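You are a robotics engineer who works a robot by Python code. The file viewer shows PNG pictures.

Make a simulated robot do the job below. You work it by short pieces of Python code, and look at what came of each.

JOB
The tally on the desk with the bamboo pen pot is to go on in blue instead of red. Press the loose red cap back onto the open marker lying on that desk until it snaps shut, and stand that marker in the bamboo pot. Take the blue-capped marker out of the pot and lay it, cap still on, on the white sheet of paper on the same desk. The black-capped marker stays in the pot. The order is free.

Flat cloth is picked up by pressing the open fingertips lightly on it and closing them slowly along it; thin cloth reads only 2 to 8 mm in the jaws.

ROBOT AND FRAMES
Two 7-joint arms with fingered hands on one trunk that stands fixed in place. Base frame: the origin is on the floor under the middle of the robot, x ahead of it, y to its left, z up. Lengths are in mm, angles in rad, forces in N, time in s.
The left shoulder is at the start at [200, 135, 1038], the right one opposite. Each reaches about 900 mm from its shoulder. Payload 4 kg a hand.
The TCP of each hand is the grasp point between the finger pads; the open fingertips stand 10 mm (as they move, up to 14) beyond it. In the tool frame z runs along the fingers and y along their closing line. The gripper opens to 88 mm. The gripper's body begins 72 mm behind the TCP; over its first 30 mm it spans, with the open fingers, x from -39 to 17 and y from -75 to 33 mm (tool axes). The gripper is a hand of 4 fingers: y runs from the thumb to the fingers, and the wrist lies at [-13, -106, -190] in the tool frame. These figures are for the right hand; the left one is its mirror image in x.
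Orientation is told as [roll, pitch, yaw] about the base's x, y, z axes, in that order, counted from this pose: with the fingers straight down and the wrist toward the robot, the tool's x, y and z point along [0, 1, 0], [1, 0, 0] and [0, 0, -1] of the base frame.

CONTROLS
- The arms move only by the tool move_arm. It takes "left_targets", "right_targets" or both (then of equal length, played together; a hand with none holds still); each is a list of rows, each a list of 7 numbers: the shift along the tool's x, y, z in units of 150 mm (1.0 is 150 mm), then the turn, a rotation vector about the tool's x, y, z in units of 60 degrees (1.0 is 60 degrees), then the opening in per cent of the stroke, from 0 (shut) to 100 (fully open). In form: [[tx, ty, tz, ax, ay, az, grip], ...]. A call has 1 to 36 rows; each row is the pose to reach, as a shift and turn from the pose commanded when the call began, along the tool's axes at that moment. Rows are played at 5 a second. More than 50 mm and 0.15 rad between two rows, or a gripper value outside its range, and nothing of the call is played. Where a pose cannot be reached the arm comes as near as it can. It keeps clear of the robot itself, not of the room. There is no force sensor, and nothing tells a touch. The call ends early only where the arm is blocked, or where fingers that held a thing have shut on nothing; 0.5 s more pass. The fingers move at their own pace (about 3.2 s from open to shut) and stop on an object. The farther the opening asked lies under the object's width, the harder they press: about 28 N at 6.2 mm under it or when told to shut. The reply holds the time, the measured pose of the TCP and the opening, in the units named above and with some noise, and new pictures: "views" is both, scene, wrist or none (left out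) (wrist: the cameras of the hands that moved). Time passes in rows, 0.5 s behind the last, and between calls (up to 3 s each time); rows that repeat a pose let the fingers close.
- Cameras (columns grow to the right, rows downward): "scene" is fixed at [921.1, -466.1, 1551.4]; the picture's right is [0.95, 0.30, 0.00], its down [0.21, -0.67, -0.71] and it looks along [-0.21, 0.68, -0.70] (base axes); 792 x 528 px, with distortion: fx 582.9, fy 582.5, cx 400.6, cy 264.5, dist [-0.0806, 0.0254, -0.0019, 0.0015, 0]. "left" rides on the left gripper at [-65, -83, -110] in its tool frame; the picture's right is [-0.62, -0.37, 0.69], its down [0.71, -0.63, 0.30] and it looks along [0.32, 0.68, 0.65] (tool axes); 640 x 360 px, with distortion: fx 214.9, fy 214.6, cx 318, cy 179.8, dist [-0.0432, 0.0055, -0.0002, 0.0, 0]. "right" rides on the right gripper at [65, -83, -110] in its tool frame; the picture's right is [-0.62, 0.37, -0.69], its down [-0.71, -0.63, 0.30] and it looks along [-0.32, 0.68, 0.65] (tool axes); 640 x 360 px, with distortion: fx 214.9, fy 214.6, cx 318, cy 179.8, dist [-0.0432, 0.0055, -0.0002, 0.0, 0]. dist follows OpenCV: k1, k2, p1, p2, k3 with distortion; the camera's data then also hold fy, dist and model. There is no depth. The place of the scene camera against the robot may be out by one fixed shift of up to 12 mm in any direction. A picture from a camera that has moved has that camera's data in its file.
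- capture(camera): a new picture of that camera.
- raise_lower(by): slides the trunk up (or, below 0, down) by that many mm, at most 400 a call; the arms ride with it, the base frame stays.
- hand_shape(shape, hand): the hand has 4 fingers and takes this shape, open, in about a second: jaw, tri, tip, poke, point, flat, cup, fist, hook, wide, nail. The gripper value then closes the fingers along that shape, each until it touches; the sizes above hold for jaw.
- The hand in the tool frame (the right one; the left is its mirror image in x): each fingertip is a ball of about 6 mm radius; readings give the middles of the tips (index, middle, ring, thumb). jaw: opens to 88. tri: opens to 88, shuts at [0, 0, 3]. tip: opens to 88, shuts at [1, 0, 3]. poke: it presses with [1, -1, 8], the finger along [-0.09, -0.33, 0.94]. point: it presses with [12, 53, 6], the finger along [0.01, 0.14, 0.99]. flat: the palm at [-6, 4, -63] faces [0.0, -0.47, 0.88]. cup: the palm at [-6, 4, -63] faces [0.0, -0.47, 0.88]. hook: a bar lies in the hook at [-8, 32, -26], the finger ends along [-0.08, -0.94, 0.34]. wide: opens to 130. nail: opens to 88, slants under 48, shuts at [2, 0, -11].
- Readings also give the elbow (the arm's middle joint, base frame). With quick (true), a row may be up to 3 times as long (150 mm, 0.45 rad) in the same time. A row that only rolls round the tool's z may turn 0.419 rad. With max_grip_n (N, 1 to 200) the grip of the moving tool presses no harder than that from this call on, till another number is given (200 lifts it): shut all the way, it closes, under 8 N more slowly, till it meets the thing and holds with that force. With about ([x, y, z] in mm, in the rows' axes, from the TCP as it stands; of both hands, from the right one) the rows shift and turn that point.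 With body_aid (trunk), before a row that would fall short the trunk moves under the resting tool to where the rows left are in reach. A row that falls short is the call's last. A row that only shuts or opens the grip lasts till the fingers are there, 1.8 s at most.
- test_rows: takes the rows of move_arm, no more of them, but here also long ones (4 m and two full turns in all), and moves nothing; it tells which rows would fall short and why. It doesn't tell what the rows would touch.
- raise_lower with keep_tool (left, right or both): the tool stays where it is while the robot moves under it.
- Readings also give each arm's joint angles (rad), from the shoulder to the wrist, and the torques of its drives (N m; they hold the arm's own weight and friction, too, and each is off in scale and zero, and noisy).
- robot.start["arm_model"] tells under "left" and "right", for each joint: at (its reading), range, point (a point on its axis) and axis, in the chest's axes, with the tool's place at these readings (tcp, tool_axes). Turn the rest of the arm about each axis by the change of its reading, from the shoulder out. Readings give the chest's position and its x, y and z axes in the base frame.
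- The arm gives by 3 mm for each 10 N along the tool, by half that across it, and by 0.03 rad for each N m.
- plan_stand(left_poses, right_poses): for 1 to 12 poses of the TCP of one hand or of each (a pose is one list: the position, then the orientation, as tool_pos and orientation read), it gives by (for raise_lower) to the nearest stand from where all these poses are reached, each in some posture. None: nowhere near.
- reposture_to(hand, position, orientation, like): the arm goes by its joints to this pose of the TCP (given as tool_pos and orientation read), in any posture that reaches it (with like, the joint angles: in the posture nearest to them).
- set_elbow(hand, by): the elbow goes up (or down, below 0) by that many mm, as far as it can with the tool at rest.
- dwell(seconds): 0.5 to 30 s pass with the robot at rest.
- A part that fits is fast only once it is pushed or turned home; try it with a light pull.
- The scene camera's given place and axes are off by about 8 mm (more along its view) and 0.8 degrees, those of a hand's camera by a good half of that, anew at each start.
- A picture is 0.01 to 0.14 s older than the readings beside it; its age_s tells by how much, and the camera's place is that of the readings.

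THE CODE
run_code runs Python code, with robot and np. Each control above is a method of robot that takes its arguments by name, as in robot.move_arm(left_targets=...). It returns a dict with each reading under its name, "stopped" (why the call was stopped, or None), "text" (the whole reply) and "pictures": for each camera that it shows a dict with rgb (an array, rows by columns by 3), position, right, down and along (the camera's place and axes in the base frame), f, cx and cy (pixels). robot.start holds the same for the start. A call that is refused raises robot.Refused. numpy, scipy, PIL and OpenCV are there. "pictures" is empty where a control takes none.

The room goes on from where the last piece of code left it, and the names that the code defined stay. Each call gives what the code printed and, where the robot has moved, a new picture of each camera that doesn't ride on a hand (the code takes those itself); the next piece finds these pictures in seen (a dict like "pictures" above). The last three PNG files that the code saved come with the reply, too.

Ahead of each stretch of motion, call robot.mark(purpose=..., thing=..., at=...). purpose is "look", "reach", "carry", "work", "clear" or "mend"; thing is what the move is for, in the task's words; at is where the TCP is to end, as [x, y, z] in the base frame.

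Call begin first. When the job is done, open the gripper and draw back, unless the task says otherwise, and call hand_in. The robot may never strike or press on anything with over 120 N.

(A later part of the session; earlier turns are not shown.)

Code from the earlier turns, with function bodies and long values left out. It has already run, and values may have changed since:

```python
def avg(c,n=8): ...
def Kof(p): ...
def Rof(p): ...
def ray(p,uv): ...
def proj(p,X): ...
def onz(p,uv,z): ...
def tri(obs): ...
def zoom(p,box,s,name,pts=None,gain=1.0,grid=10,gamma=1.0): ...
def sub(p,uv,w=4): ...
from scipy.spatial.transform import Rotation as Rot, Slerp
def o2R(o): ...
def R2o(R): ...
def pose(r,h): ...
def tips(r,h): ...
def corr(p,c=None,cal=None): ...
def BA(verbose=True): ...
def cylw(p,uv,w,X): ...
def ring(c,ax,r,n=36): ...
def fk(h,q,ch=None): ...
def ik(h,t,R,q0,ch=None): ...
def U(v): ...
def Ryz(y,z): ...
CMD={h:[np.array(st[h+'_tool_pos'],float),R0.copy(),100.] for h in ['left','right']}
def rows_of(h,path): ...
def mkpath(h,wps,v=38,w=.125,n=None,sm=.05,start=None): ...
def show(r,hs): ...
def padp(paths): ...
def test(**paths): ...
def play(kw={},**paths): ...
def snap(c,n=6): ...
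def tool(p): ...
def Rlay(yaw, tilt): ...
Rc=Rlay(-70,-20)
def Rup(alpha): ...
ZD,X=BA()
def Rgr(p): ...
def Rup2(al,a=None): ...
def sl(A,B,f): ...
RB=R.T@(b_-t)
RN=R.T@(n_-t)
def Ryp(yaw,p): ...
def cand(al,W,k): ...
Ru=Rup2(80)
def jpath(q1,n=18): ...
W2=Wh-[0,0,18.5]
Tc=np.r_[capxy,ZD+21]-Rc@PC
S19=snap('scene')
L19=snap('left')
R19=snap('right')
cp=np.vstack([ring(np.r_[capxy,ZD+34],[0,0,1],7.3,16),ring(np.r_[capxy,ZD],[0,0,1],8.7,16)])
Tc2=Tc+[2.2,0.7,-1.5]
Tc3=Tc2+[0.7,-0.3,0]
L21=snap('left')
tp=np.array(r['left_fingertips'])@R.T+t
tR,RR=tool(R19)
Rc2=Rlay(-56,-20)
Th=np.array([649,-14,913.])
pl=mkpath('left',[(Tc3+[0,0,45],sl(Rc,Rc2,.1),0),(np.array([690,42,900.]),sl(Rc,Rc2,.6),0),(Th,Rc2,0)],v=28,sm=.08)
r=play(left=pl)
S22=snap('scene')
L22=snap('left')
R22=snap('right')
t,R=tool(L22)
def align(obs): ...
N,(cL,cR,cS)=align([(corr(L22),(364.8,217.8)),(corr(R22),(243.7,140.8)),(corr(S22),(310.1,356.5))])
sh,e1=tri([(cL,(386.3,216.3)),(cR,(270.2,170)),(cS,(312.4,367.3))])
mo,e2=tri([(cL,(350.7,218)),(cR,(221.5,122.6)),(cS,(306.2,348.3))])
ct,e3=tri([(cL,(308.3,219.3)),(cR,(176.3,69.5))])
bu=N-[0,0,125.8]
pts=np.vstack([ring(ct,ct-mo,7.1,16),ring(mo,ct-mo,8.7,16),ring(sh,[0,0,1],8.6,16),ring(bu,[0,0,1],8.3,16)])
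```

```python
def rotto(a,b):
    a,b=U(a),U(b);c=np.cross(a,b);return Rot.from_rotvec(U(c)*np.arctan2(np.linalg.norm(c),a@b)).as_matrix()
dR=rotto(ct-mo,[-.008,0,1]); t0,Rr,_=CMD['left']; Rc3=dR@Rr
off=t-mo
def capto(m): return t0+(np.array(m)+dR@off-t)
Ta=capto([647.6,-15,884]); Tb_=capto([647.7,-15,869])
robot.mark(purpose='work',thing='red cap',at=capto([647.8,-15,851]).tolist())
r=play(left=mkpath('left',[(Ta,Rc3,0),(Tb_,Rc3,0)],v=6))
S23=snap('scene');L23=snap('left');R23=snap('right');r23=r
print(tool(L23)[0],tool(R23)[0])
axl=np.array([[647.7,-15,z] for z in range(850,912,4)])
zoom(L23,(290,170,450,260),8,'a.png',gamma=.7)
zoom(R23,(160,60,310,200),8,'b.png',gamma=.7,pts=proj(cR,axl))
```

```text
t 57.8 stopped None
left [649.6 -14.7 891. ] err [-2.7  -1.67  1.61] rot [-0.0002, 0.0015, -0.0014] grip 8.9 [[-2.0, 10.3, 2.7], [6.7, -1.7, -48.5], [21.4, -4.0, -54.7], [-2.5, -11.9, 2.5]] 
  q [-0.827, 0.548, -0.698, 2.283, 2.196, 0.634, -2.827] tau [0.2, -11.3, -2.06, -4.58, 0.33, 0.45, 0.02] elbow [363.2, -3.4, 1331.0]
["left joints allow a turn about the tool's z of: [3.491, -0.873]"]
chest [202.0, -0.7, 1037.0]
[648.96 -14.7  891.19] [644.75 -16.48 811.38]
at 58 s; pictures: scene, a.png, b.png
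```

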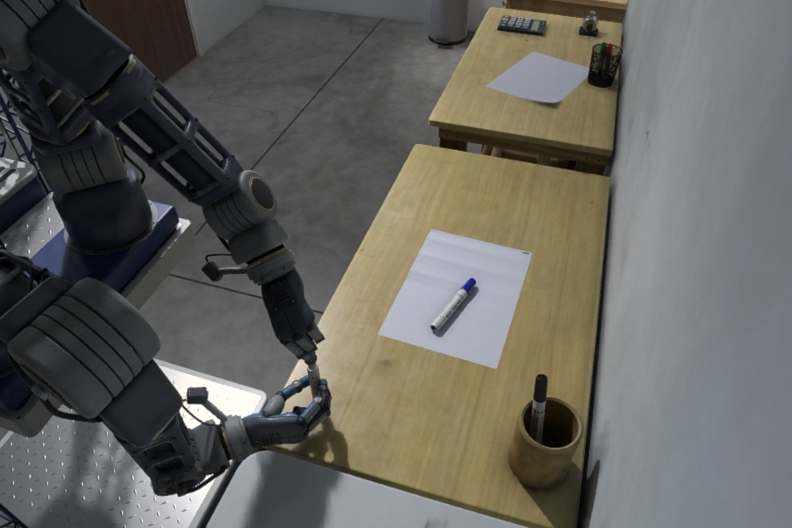

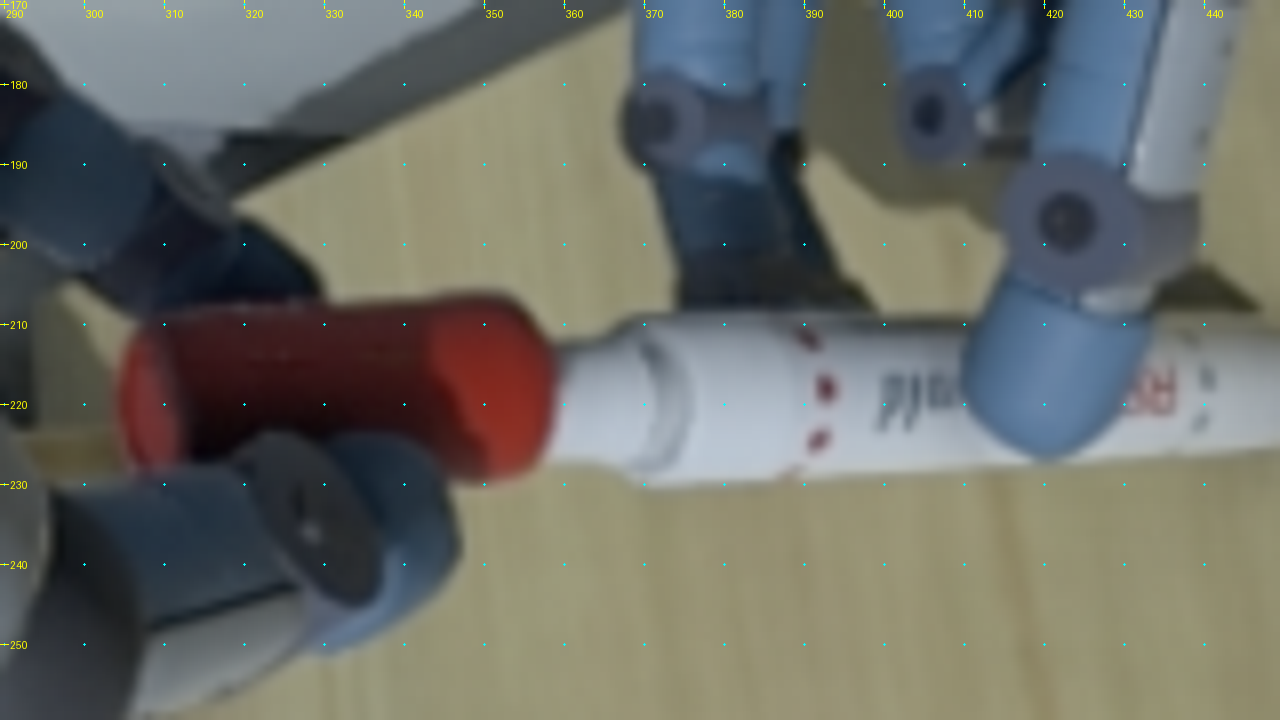

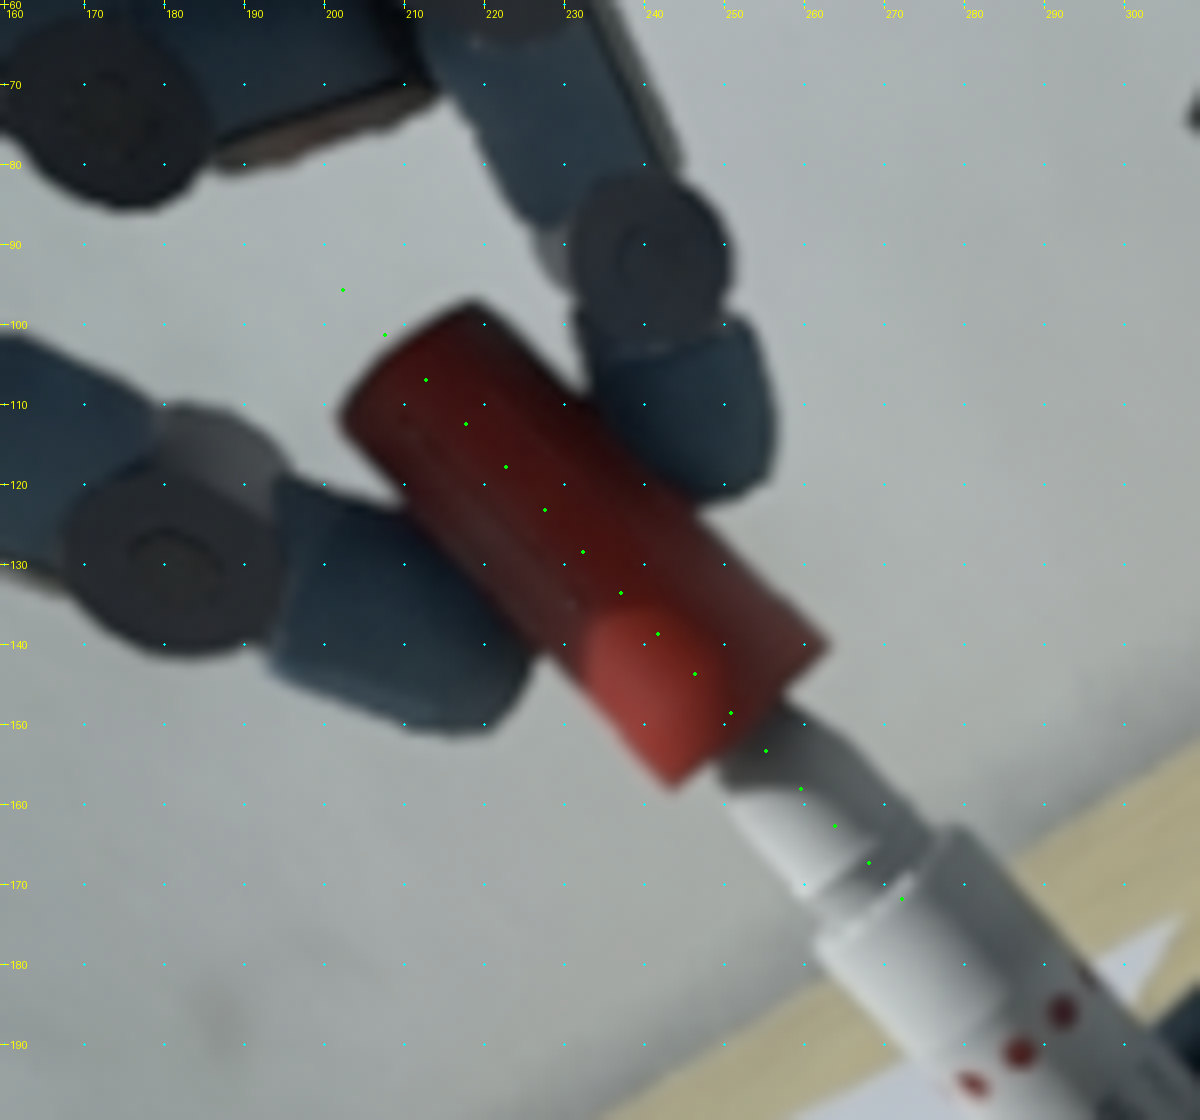

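```python
def jac(h,q):
    q=np.array(q);a,b,_=fk(h,q);J=[]
    for i in range(7):
        d=np.zeros(7);d[i]=1e-4;a2,b2,_=fk(h,q+d);J.append((a2-a)/1e-4/1000)
    return np.array(J)
def force(h,r,r0): return np.linalg.lstsq(jac(h,r[h+'_joint angles']),np.array(r[h+'_joint torques'])-r0[h+'_joint torques'],rcond=None)[0]
def look(r):
    global Lx,Rx
    Lx=snap('left');Rx=snap('right')
    print('F left',force('left',r,r23),'F right',force('right',r,r23),tool(Lx)[0],tool(Rx)[0],r['right_grip_width'])
    zoom(Lx,(280,170,440,260),8,'a.png',gamma=.7)
    zoom(Rx,(185,85,335,225),8,'b.png',gamma=.7,pts=proj(cR,axl))
Tp=Tb_+[0.1,1.2,-20]
r=play(left=mkpath('left',[(Tb_+[0.1,1.2,-4],Rc3,0),(Tp,Rc3,0)],v=4)); r24=r
look(r)
```

```text
t 59.6 stopped None
left [650.1 -12.6 873.8] err [-2.3  -0.77  4.41] rot [-0.0021, -0.001, -0.0014] grip 8.9 [[-2.0, 10.3, 2.7], [6.7, -1.7, -48.5], [20.6, -2.6, -55.9], [0.5, -13.0, 1.7]] 
  q [-0.883, 0.641, -0.777, 2.288, 2.236, 0.733, -2.82] tau [0.1, -9.48, -1.93, -2.31, 0.02, -0.33, 0.0] elbow [371.4, -29.0, 1313.9]
["left joints allow a turn about the tool's z of: [3.491, -0.698]"]
chest [201.9, -0.7, 1037.4]
F left [-2.99  1.56 -3.09] F right [-0.09 -0.47 -0.49] [650.24 -13.35 874.4 ] [644.86 -16.28 811.49] 15.7
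at 60 s; pictures: scene, a.png, b.png
```

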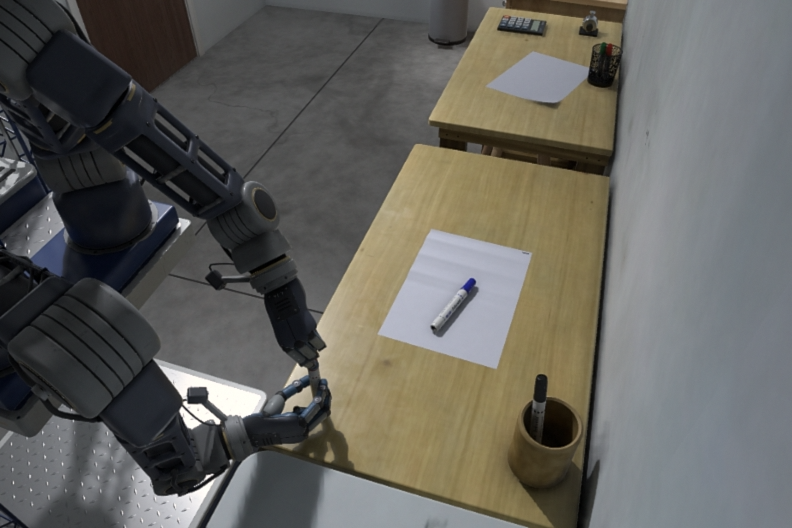

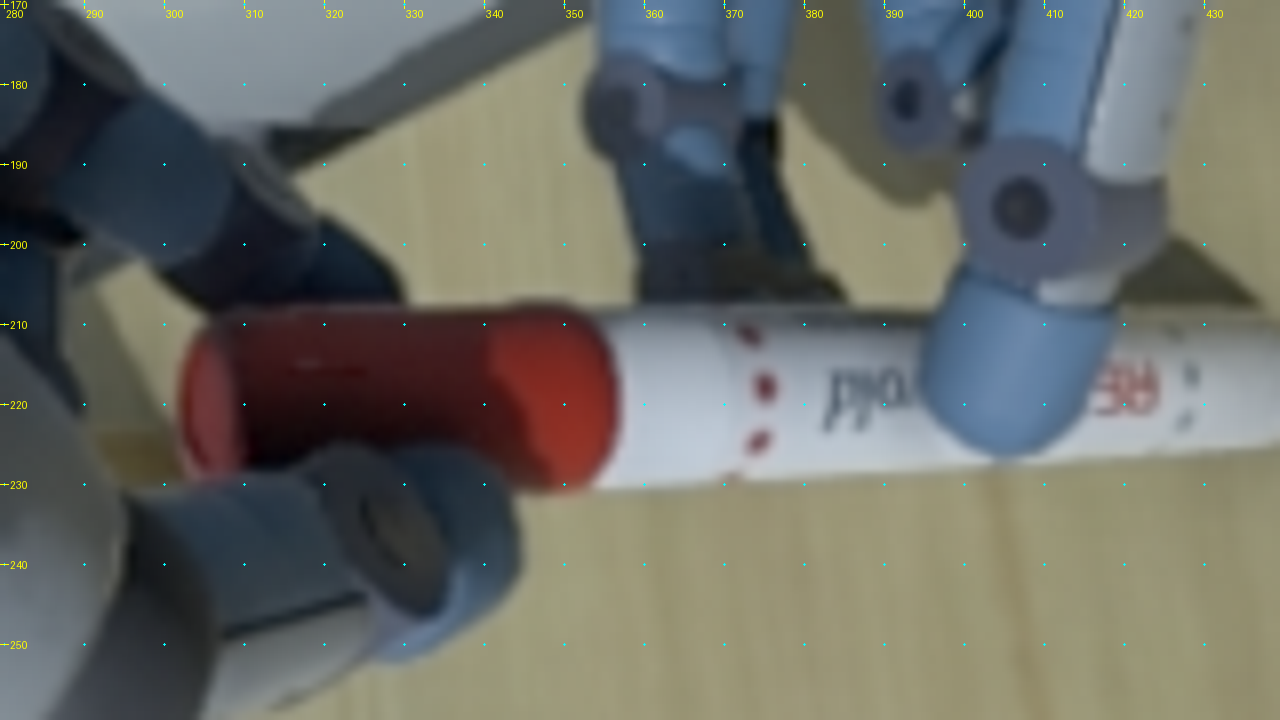

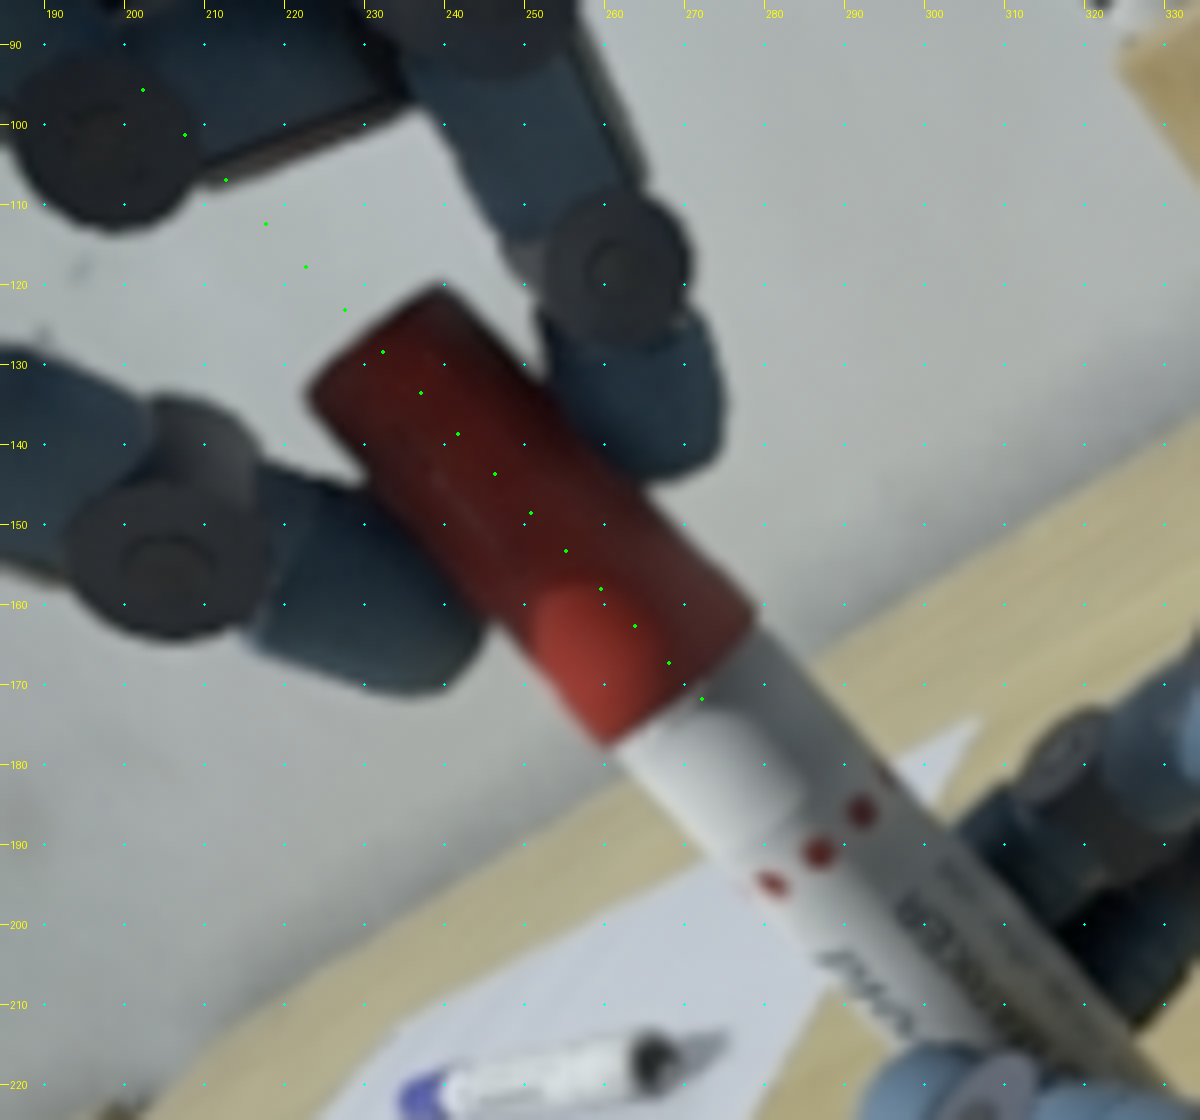

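```python
Rx24=Rx
Tp2=Tp-[0,0,5]
r=play(left=mkpath('left',[(Tp2,Rc3,0)],n=3)); r25=r
look(r)
```

```text
t 60.4 stopped None
left [649.8 -13.7 872.8] err [-2.6  -1.87  8.41] rot [-0.0035, -0.0044, 0.0007] grip 9.6 [[-1.6, 10.4, 2.3], [6.7, -1.7, -48.5], [20.6, -2.6, -55.9], [0.5, -13.0, 1.7]] 
  q [-0.901, 0.665, -0.799, 2.288, 2.244, 0.756, -2.812] tau [0.59, -6.24, -1.15, -0.76, -0.31, -0.76, 0.04] elbow [373.0, -35.6, 1305.8]
["left joints allow a turn about the tool's z of: [3.491, -0.698]"]
chest [200.3, -0.8, 1038.5]
F left [ -1.57   2.11 -11.27] F right [-0.35  0.55 -0.94] [649.92 -13.71 872.03] [645.1  -16.44 811.47] 15.7
at 60 s; pictures: scene, a.png, b.png
```

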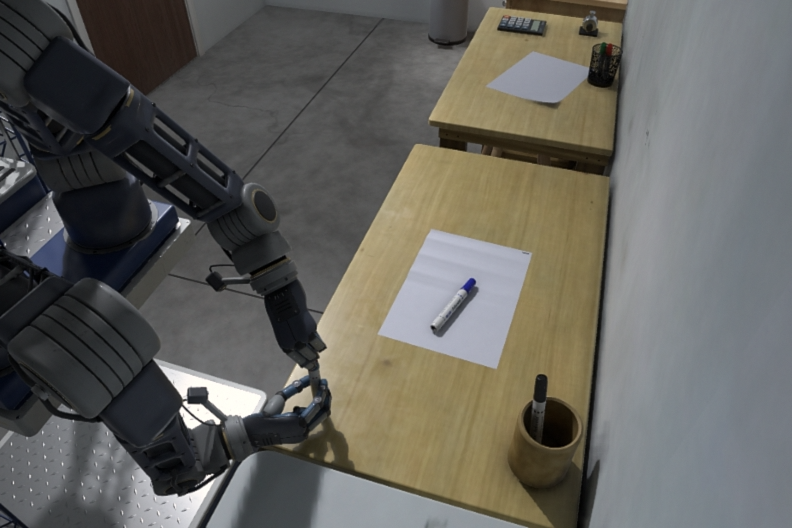

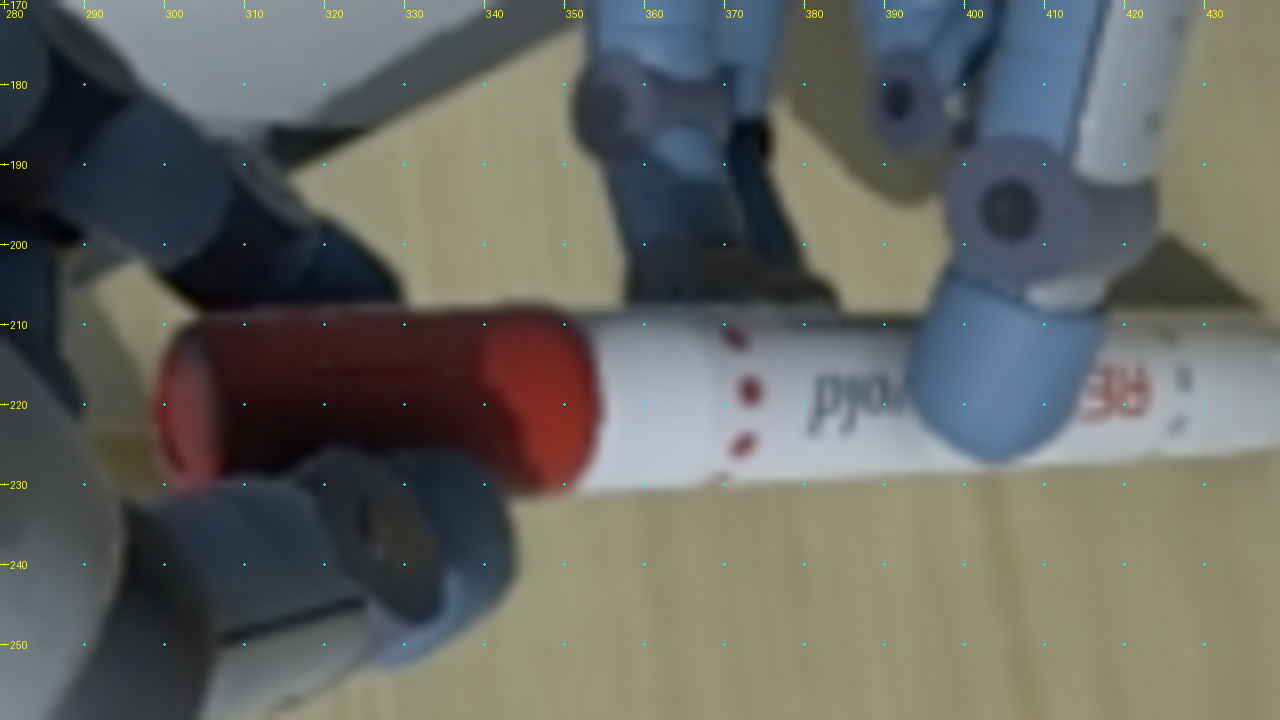

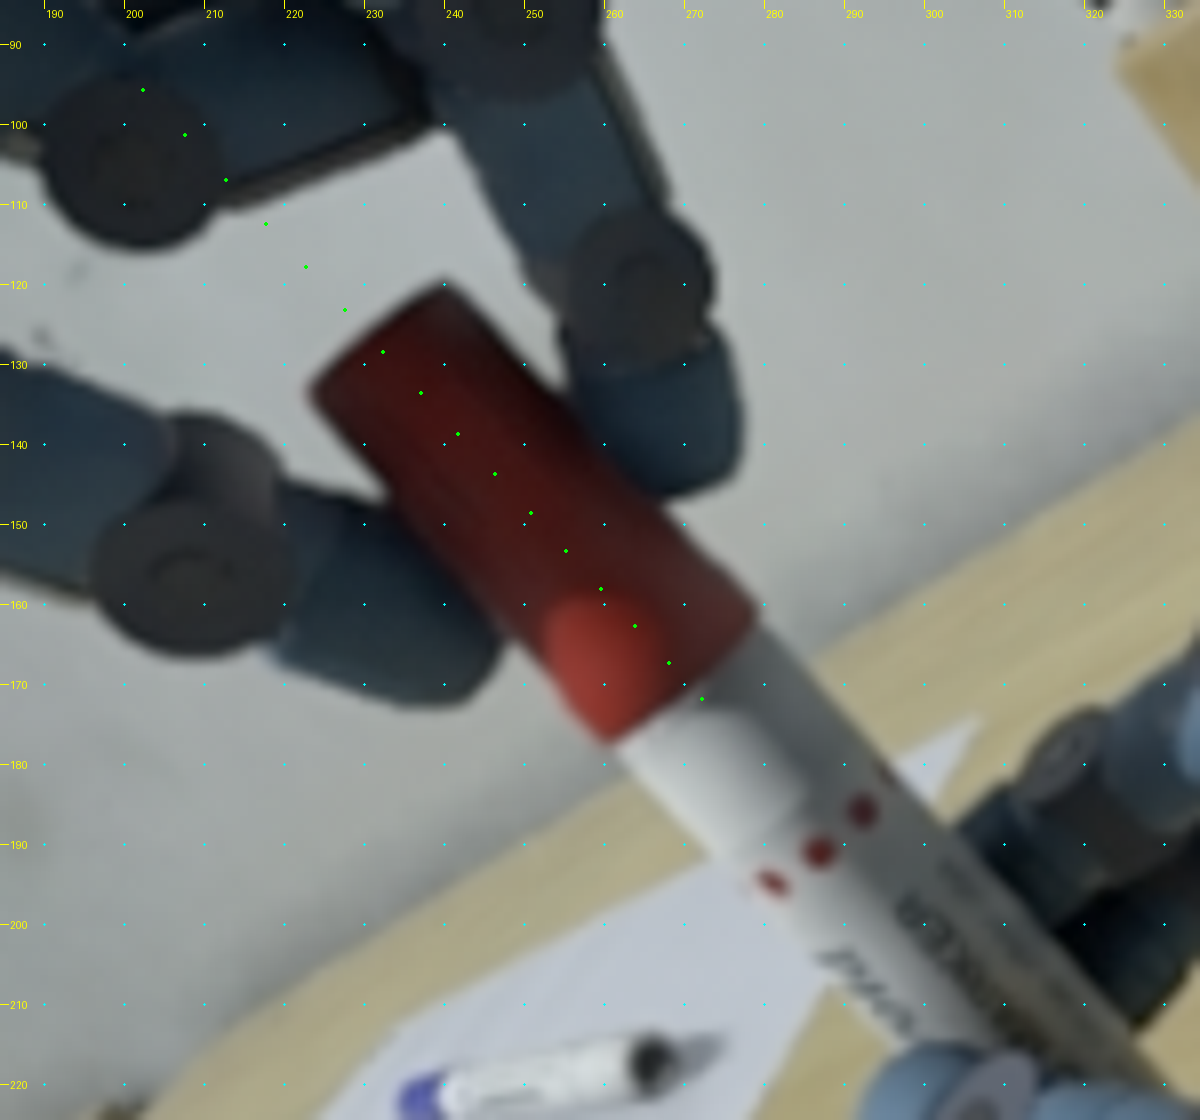

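```python
Tp3=Tp2+[0,0,9.3]
robot.mark(purpose='work',thing='red cap',at=Tp3.tolist())
r=play(left=mkpath('left',[(Tp3,Rc3,0)],n=4)); r26=r
look(r)
```

```text
t 61.4 stopped None
left [649.5 -12.8 874.8] err [-2.9  -0.97  1.11] rot [-0.0005, 0.0001, -0.0024] grip 9.6 [[-2.7, 10.3, 3.4], [6.7, -1.7, -48.5], [20.6, -2.6, -55.9], [-2.0, -12.1, 2.4]] 
  q [-0.902, 0.649, -0.801, 2.288, 2.224, 0.742, -2.801] tau [0.65, -12.56, -2.92, -3.77, 0.26, 0.31, 0.07] elbow [370.4, -36.1, 1309.0]
["left joints allow a turn about the tool's z of: [3.491, -0.698]"]
chest [200.6, -0.8, 1038.0]
F left [-3.91  2.2   4.82] F right [-0.51 -1.28  1.13] [649.84 -13.97 874.27] [644.71 -16.22 811.5 ] 15.7
at 61 s; pictures: scene, a.png, b.png
```

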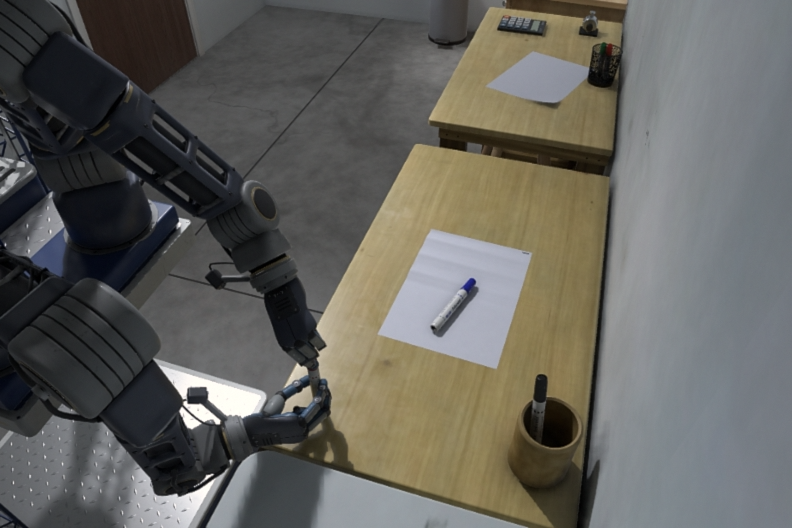

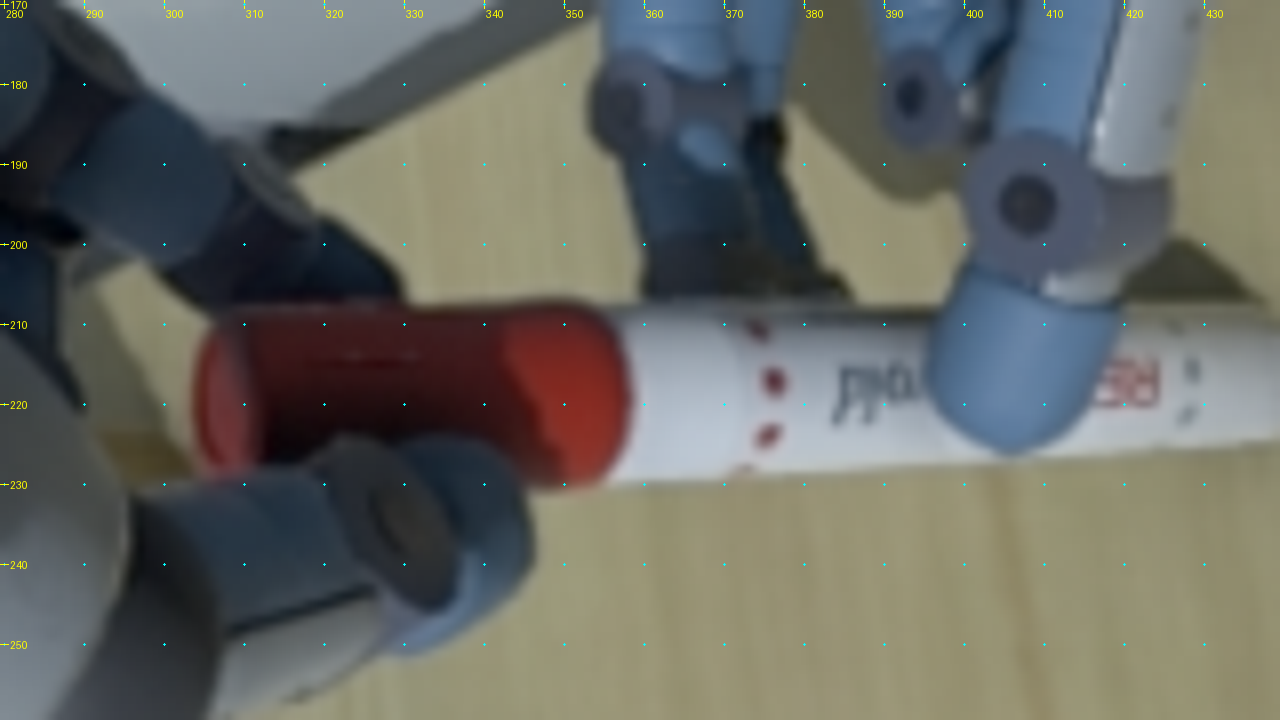

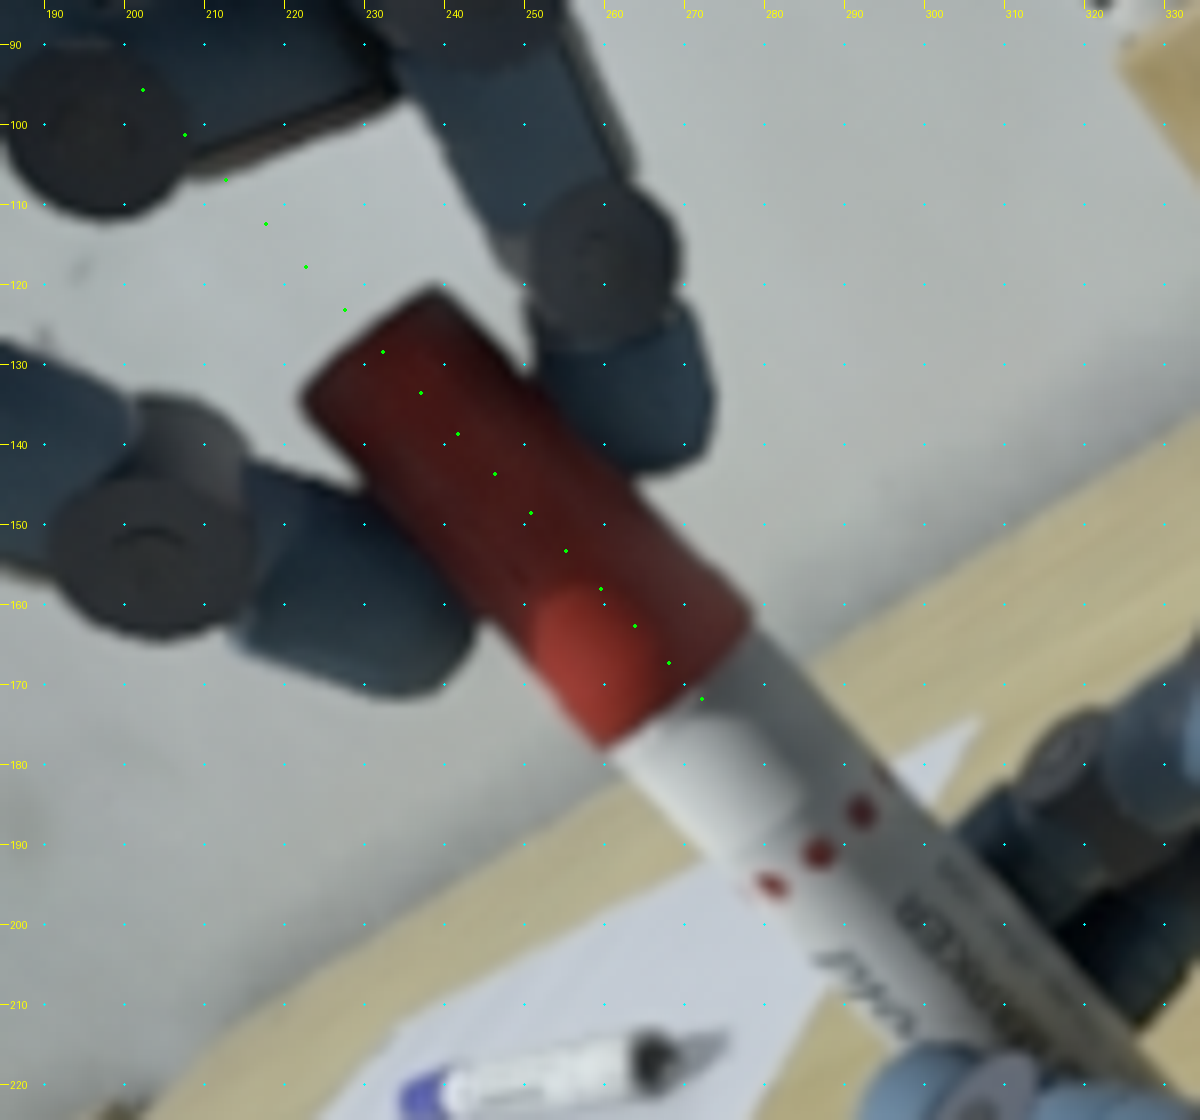

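```python
Tp4=Tp3+[0,0,2.5]
r=play(left=mkpath('left',[(Tp4,Rc3,0)],n=2)); r27=r
look(r)
```

```text
t 62.3 stopped None
left [650.  -12.1 877.1] err [-2.4  -0.27  0.91] rot [-0.0005, 0.0001, -0.0024] grip 9.6 [[-2.7, 10.3, 3.4], [6.7, -1.7, -48.5], [20.6, -2.6, -55.9], [-2.0, -12.1, 2.4]] 
  q [-0.902, 0.646, -0.803, 2.29, 2.22, 0.738, -2.801] tau [-0.27, -14.79, -3.51, -5.44, 0.56, 0.66, 0.08] elbow [366.4, -35.9, 1309.3]
["left joints allow a turn about the tool's z of: [3.491, -0.873]"]
chest [200.7, -0.8, 1038.1]
F left [-3.78  0.92 10.21] F right [ 0.23 -0.98  0.39] [649.09 -11.39 875.38] [645.7  -16.22 810.12] 15.4
at 62 s; pictures: scene, a.png, b.png
```

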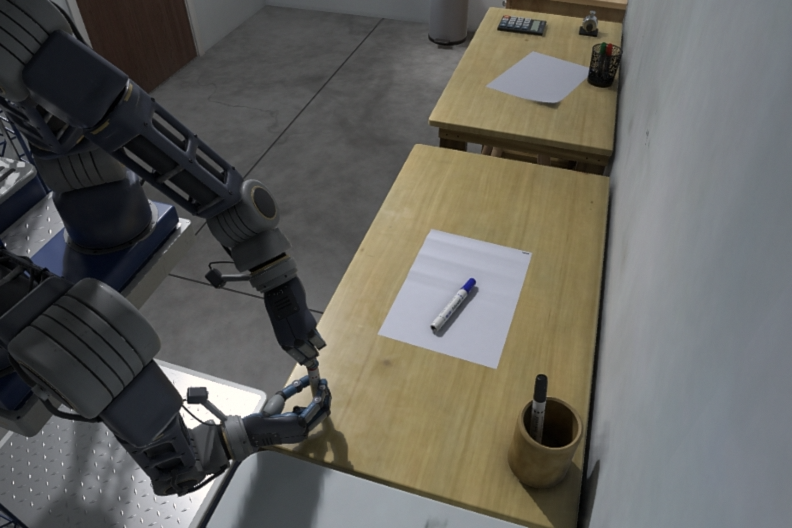

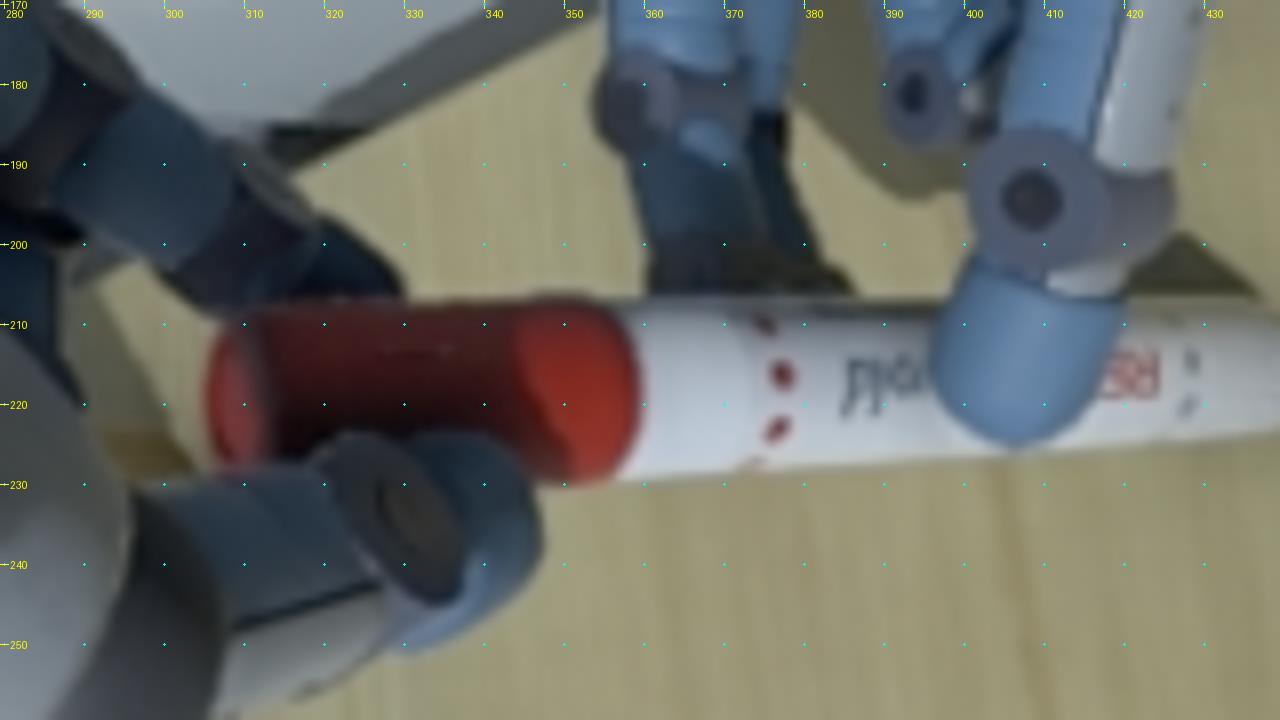

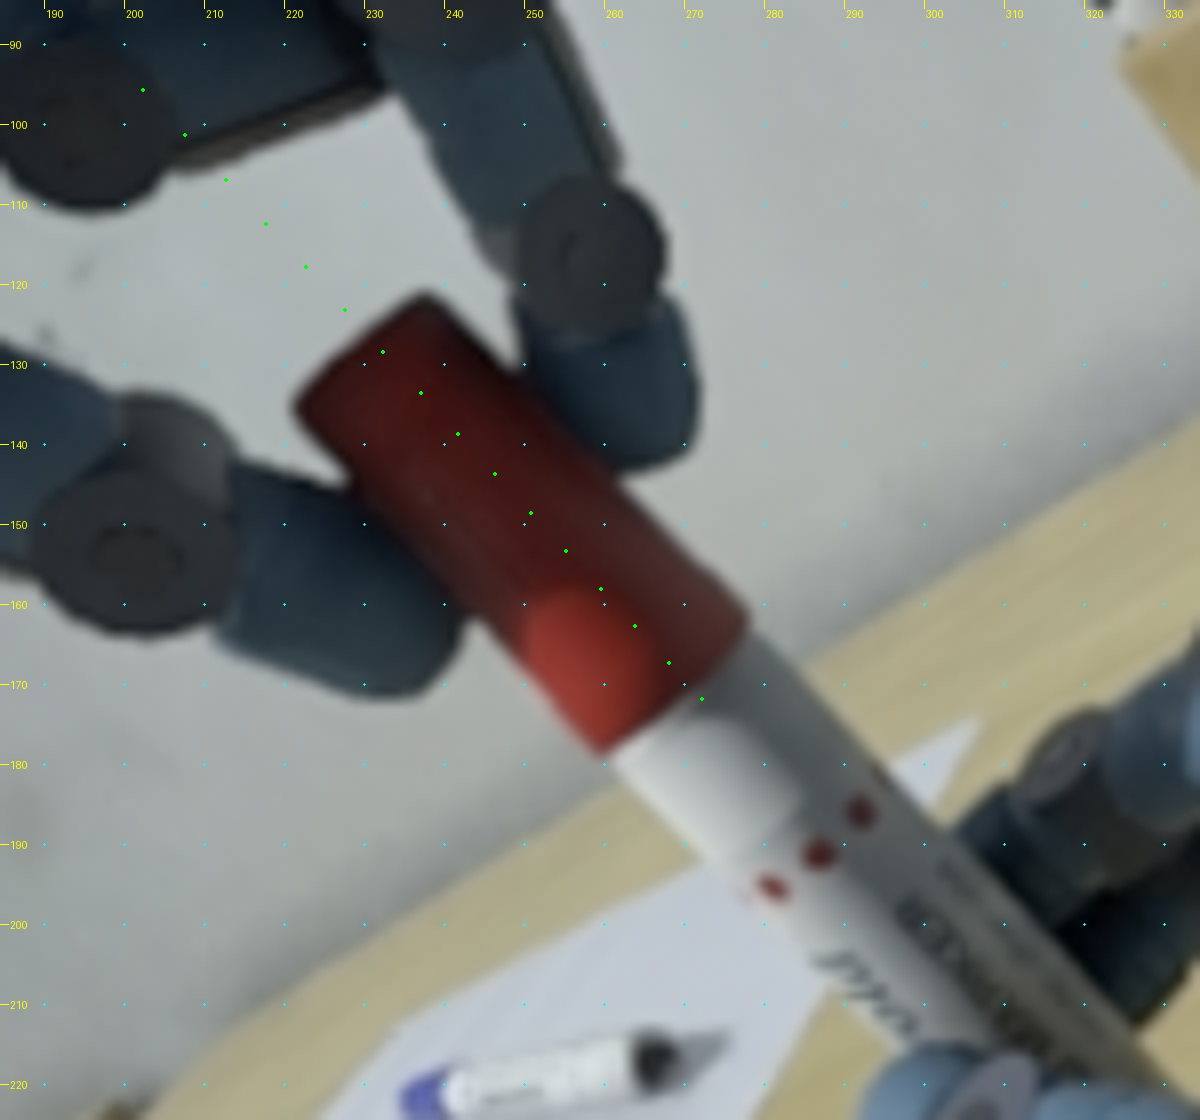

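```python
Wb=W2+[-28,-42,18]
robot.mark(purpose='clear',thing='red marker',at=Wb.tolist())
Tn=Tp3-[0,0,0.8]
pr=[(W2,Ru,0),(W2,Ru,0),(W2,Ru,55)]+mkpath('right',[(W2+[-5,-20,3],Ru,60),(Wb,Ru,75)],start=(W2,Ru,55),v=14,sm=.1)
test(right=pr)
r=play(right=pr,left=[(Tn,Rc3,0)]); r28=r
S28=snap('scene');L28=snap('left');R28=snap('right')
t,R=tool(L28); print(t)
zoom(L28,(280,150,480,270),6,'a.png',gamma=.7)
zoom(R28,(180,100,400,300),5,'b.png',gamma=.7)
zoom(S28,(275,320,355,420),9,'c.png',gamma=.7)
```

```text
every row is in reach
right fingertips at the last pose, as now bent (base frame): [[631.0, -57.0, 833.0], [631.0, -58.0, 819.0], [604.0, -112.0, 806.0], [607.0, -56.0, 827.0]]
t 65.4 stopped None
right [616.4 -58.8 826. ] err [-0.6  -1.8  -1.18] rot [-0.0004, 0.002, 0.0045] grip 63.5 [[8.4, 38.8, 2.9], [-7.0, 38.2, 2.7], [-20.8, -6.4, -46.6], [0.0, -38.2, 2.0]] 
  q [0.339, 1.203, 0.016, 2.229, -1.1, -1.691, 1.292] tau [-0.09, -16.51, 1.4, 0.15, -0.18, -1.13, 0.03] elbow [530.5, -250.2, 1135.6]
left [648.7 -12.8 874.6] err [-3.7  -0.97  1.71] rot [-0.0005, 0.0001, -0.0024] grip 9.6 [[-2.7, 10.3, 3.4], [6.7, -1.7, -48.5], [20.6, -2.6, -55.9], [-0.8, -12.4, 1.8]] 
  q [-0.904, 0.644, -0.803, 2.29, 2.22, 0.737, -2.8] tau [0.14, -11.77, -2.46, -3.87, 0.34, 0.39, 0.01] elbow [370.3, -35.1, 1309.2]
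["left joints allow a turn about the tool's z of: [3.665, -0.698]", "right joints allow a turn about the tool's z of: [1.222, -5.411]"]
chest [202.6, -1.4, 1037.6]
[649.74 -12.29 874.86]
at 65 s; pictures: scene, a.png, b.png, c.png
```

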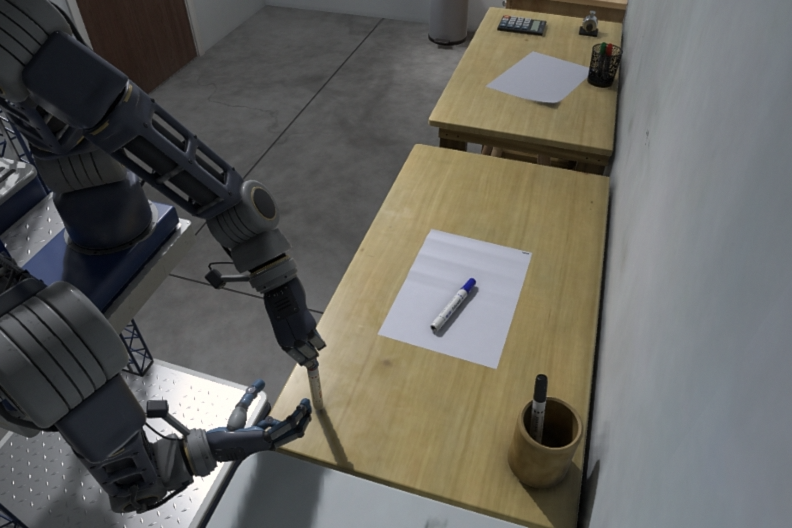

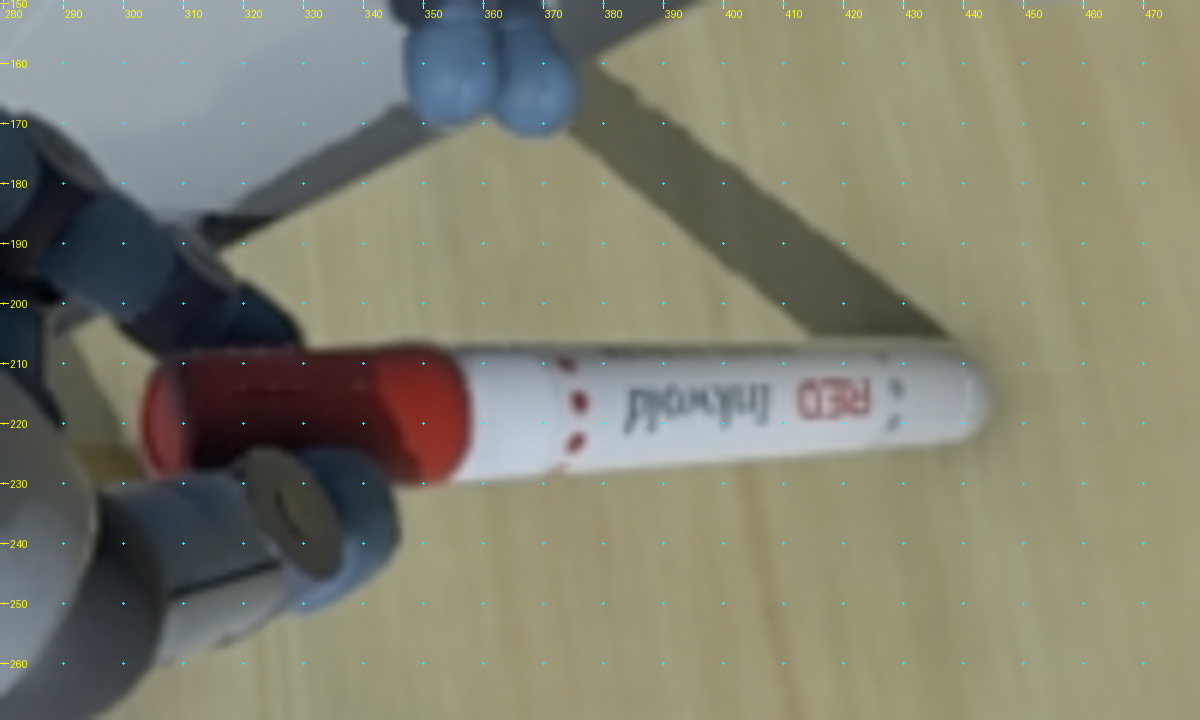

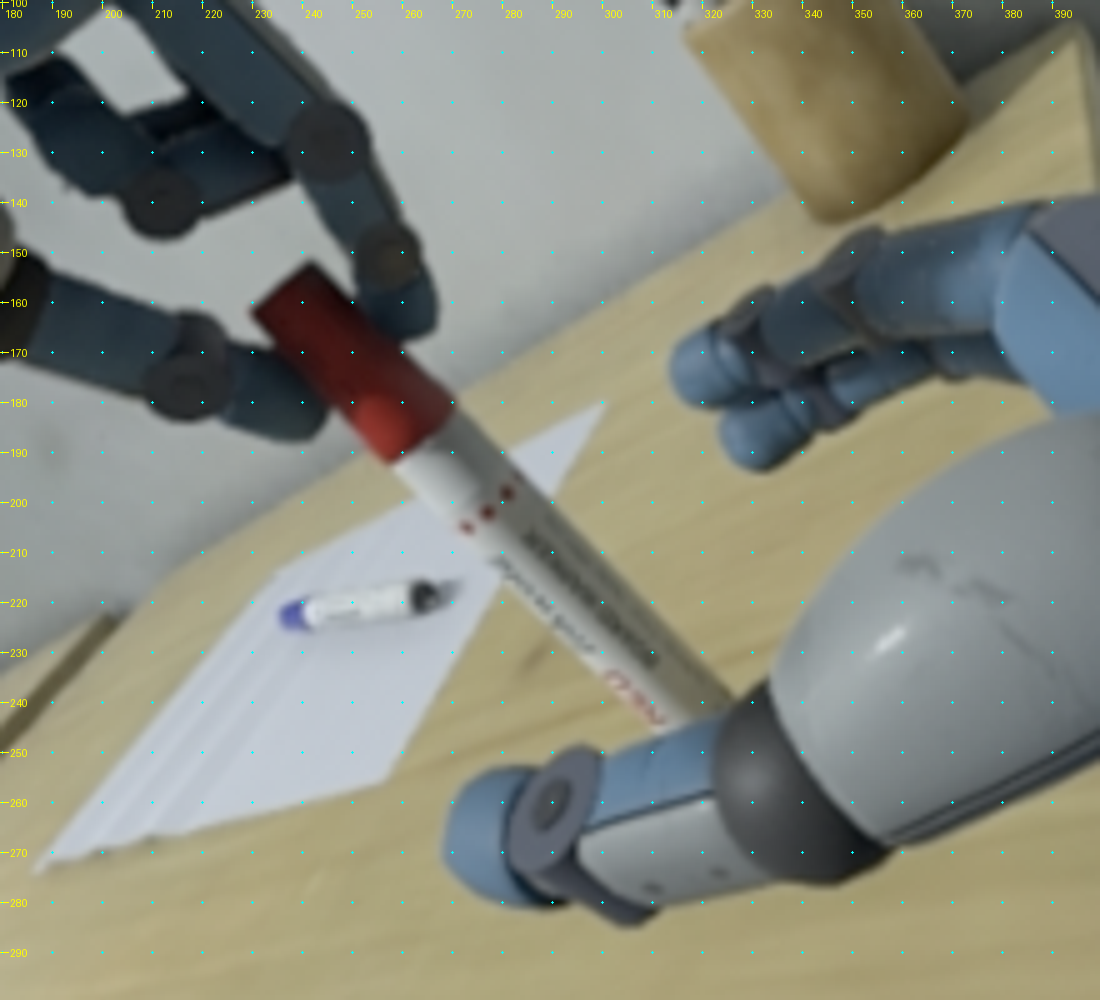

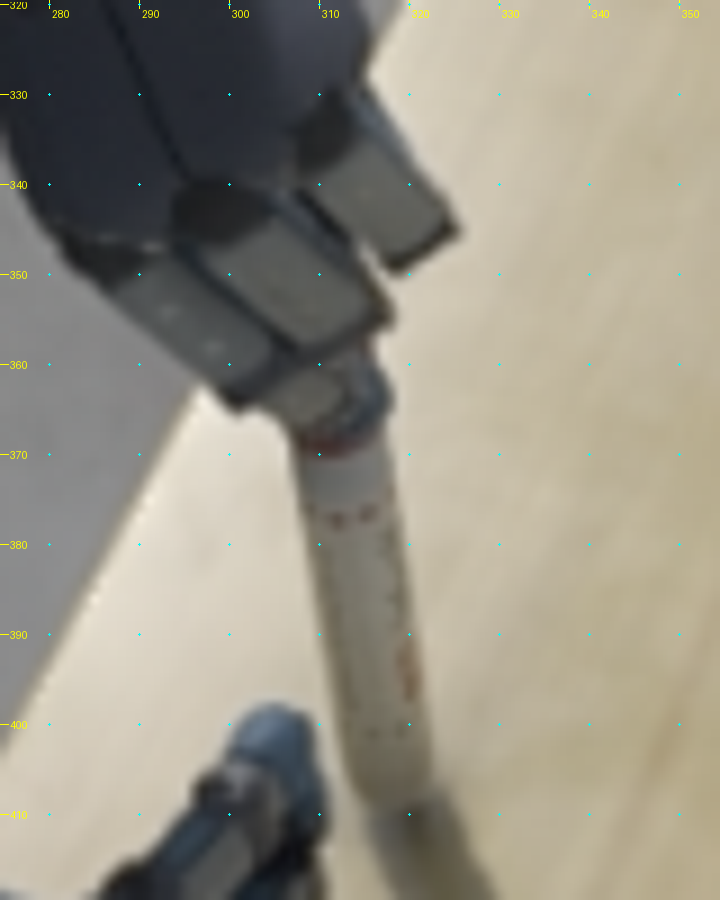

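```python
bu,e=tri([(corr(S28),(317.7,405.5)),(corr(L28),(438,215.3))]); print(bu,e,onz(corr(S28),(317.7,405.5),ZD+.5))
bu=np.array([648.3,-14.5,750.]); LB=Rc3.T@(bu-t); LA=Rc3.T@np.array([0,0,-1.]); ERR=np.array([-2.2,-.3,1.7])
az=np.radians(24); dn=np.array([np.cos(az)*np.sin(np.radians(18)),np.sin(az)*np.sin(np.radians(18)),-np.cos(np.radians(18))])
Rp=rotto([0,0,-1],dn)@Rc3
def buttto(b,R=Rp): return np.array(b,float)-R@LB-ERR
Tov=buttto([998,-16,872]); Tin=buttto([1001,-17,772])
robot.mark(purpose='carry',thing='red marker',at=Tin.tolist())
pl=mkpath('left',[(Tn+[12,4,45],Rc3,0),(buttto([880,-18,882],sl(Rc3,Rp,.75)),sl(Rc3,Rp,.75),0),(buttto([985,-17,884]),Rp,0),(Tov,Rp,0)],v=30,sm=.05)
print(len(pl),Tin); test(left=pl+[(Tin,Rp,0)])
r=play(left=pl); r29=r
S29=snap('scene');L29=snap('left');R29=snap('right')
t,R=tool(L29); print(t,t+R@LB)
pts=np.vstack([ring(t+R@LB,R@LA,8.3,12),ring(X['rim'],[0,0,1],36),X['blacktop']])
zoom(L29,(280,130,560,310),4,'a.png',gamma=.7,pts=proj(corr(L29),pts),grid=20)
zoom(R29,(230,10,390,150),6,'b.png',gamma=.7,pts=proj(corr(R29),pts))
zoom(S29,(490,290,620,490),5,'c.png',gamma=.7,pts=proj(corr(S29),pts))
```

```text
[647.17 -14.8  748.76] [0.5, 0.5] [647.26 -15.81 749.7 ]
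15 [969.29 -30.23 889.73]
every row is in reach
left fingertips at the last pose, as now bent (base frame): [[973.0, -40.0, 889.0], [943.0, -39.0, 934.0], [948.0, -33.0, 947.0], [961.0, -21.0, 888.0]]
t 68.9 stopped None
left [963. -30. 990.] err [-3.29 -0.77  0.27] rot [-0.0003, 0.0059, -0.0026] grip 9.6 [[-2.7, 10.3, 3.4], [6.7, -1.7, -48.5], [20.6, -2.6, -55.9], [-0.8, -12.4, 1.8]] 
  q [-0.532, 1.04, -0.778, 1.037, 1.527, 0.571, -1.901] tau [0.08, -19.67, -3.25, -6.5, 0.28, -0.38, 0.09] elbow [494.3, -5.4, 1196.1]
["left joints allow a turn about the tool's z of: [0.524, -1.222]"]
chest [202.0, -0.3, 1038.3]
[963.59 -29.84 990.14] [996.89 -16.3  870.54]
at 69 s; pictures: scene, a.png, b.png, c.png
```

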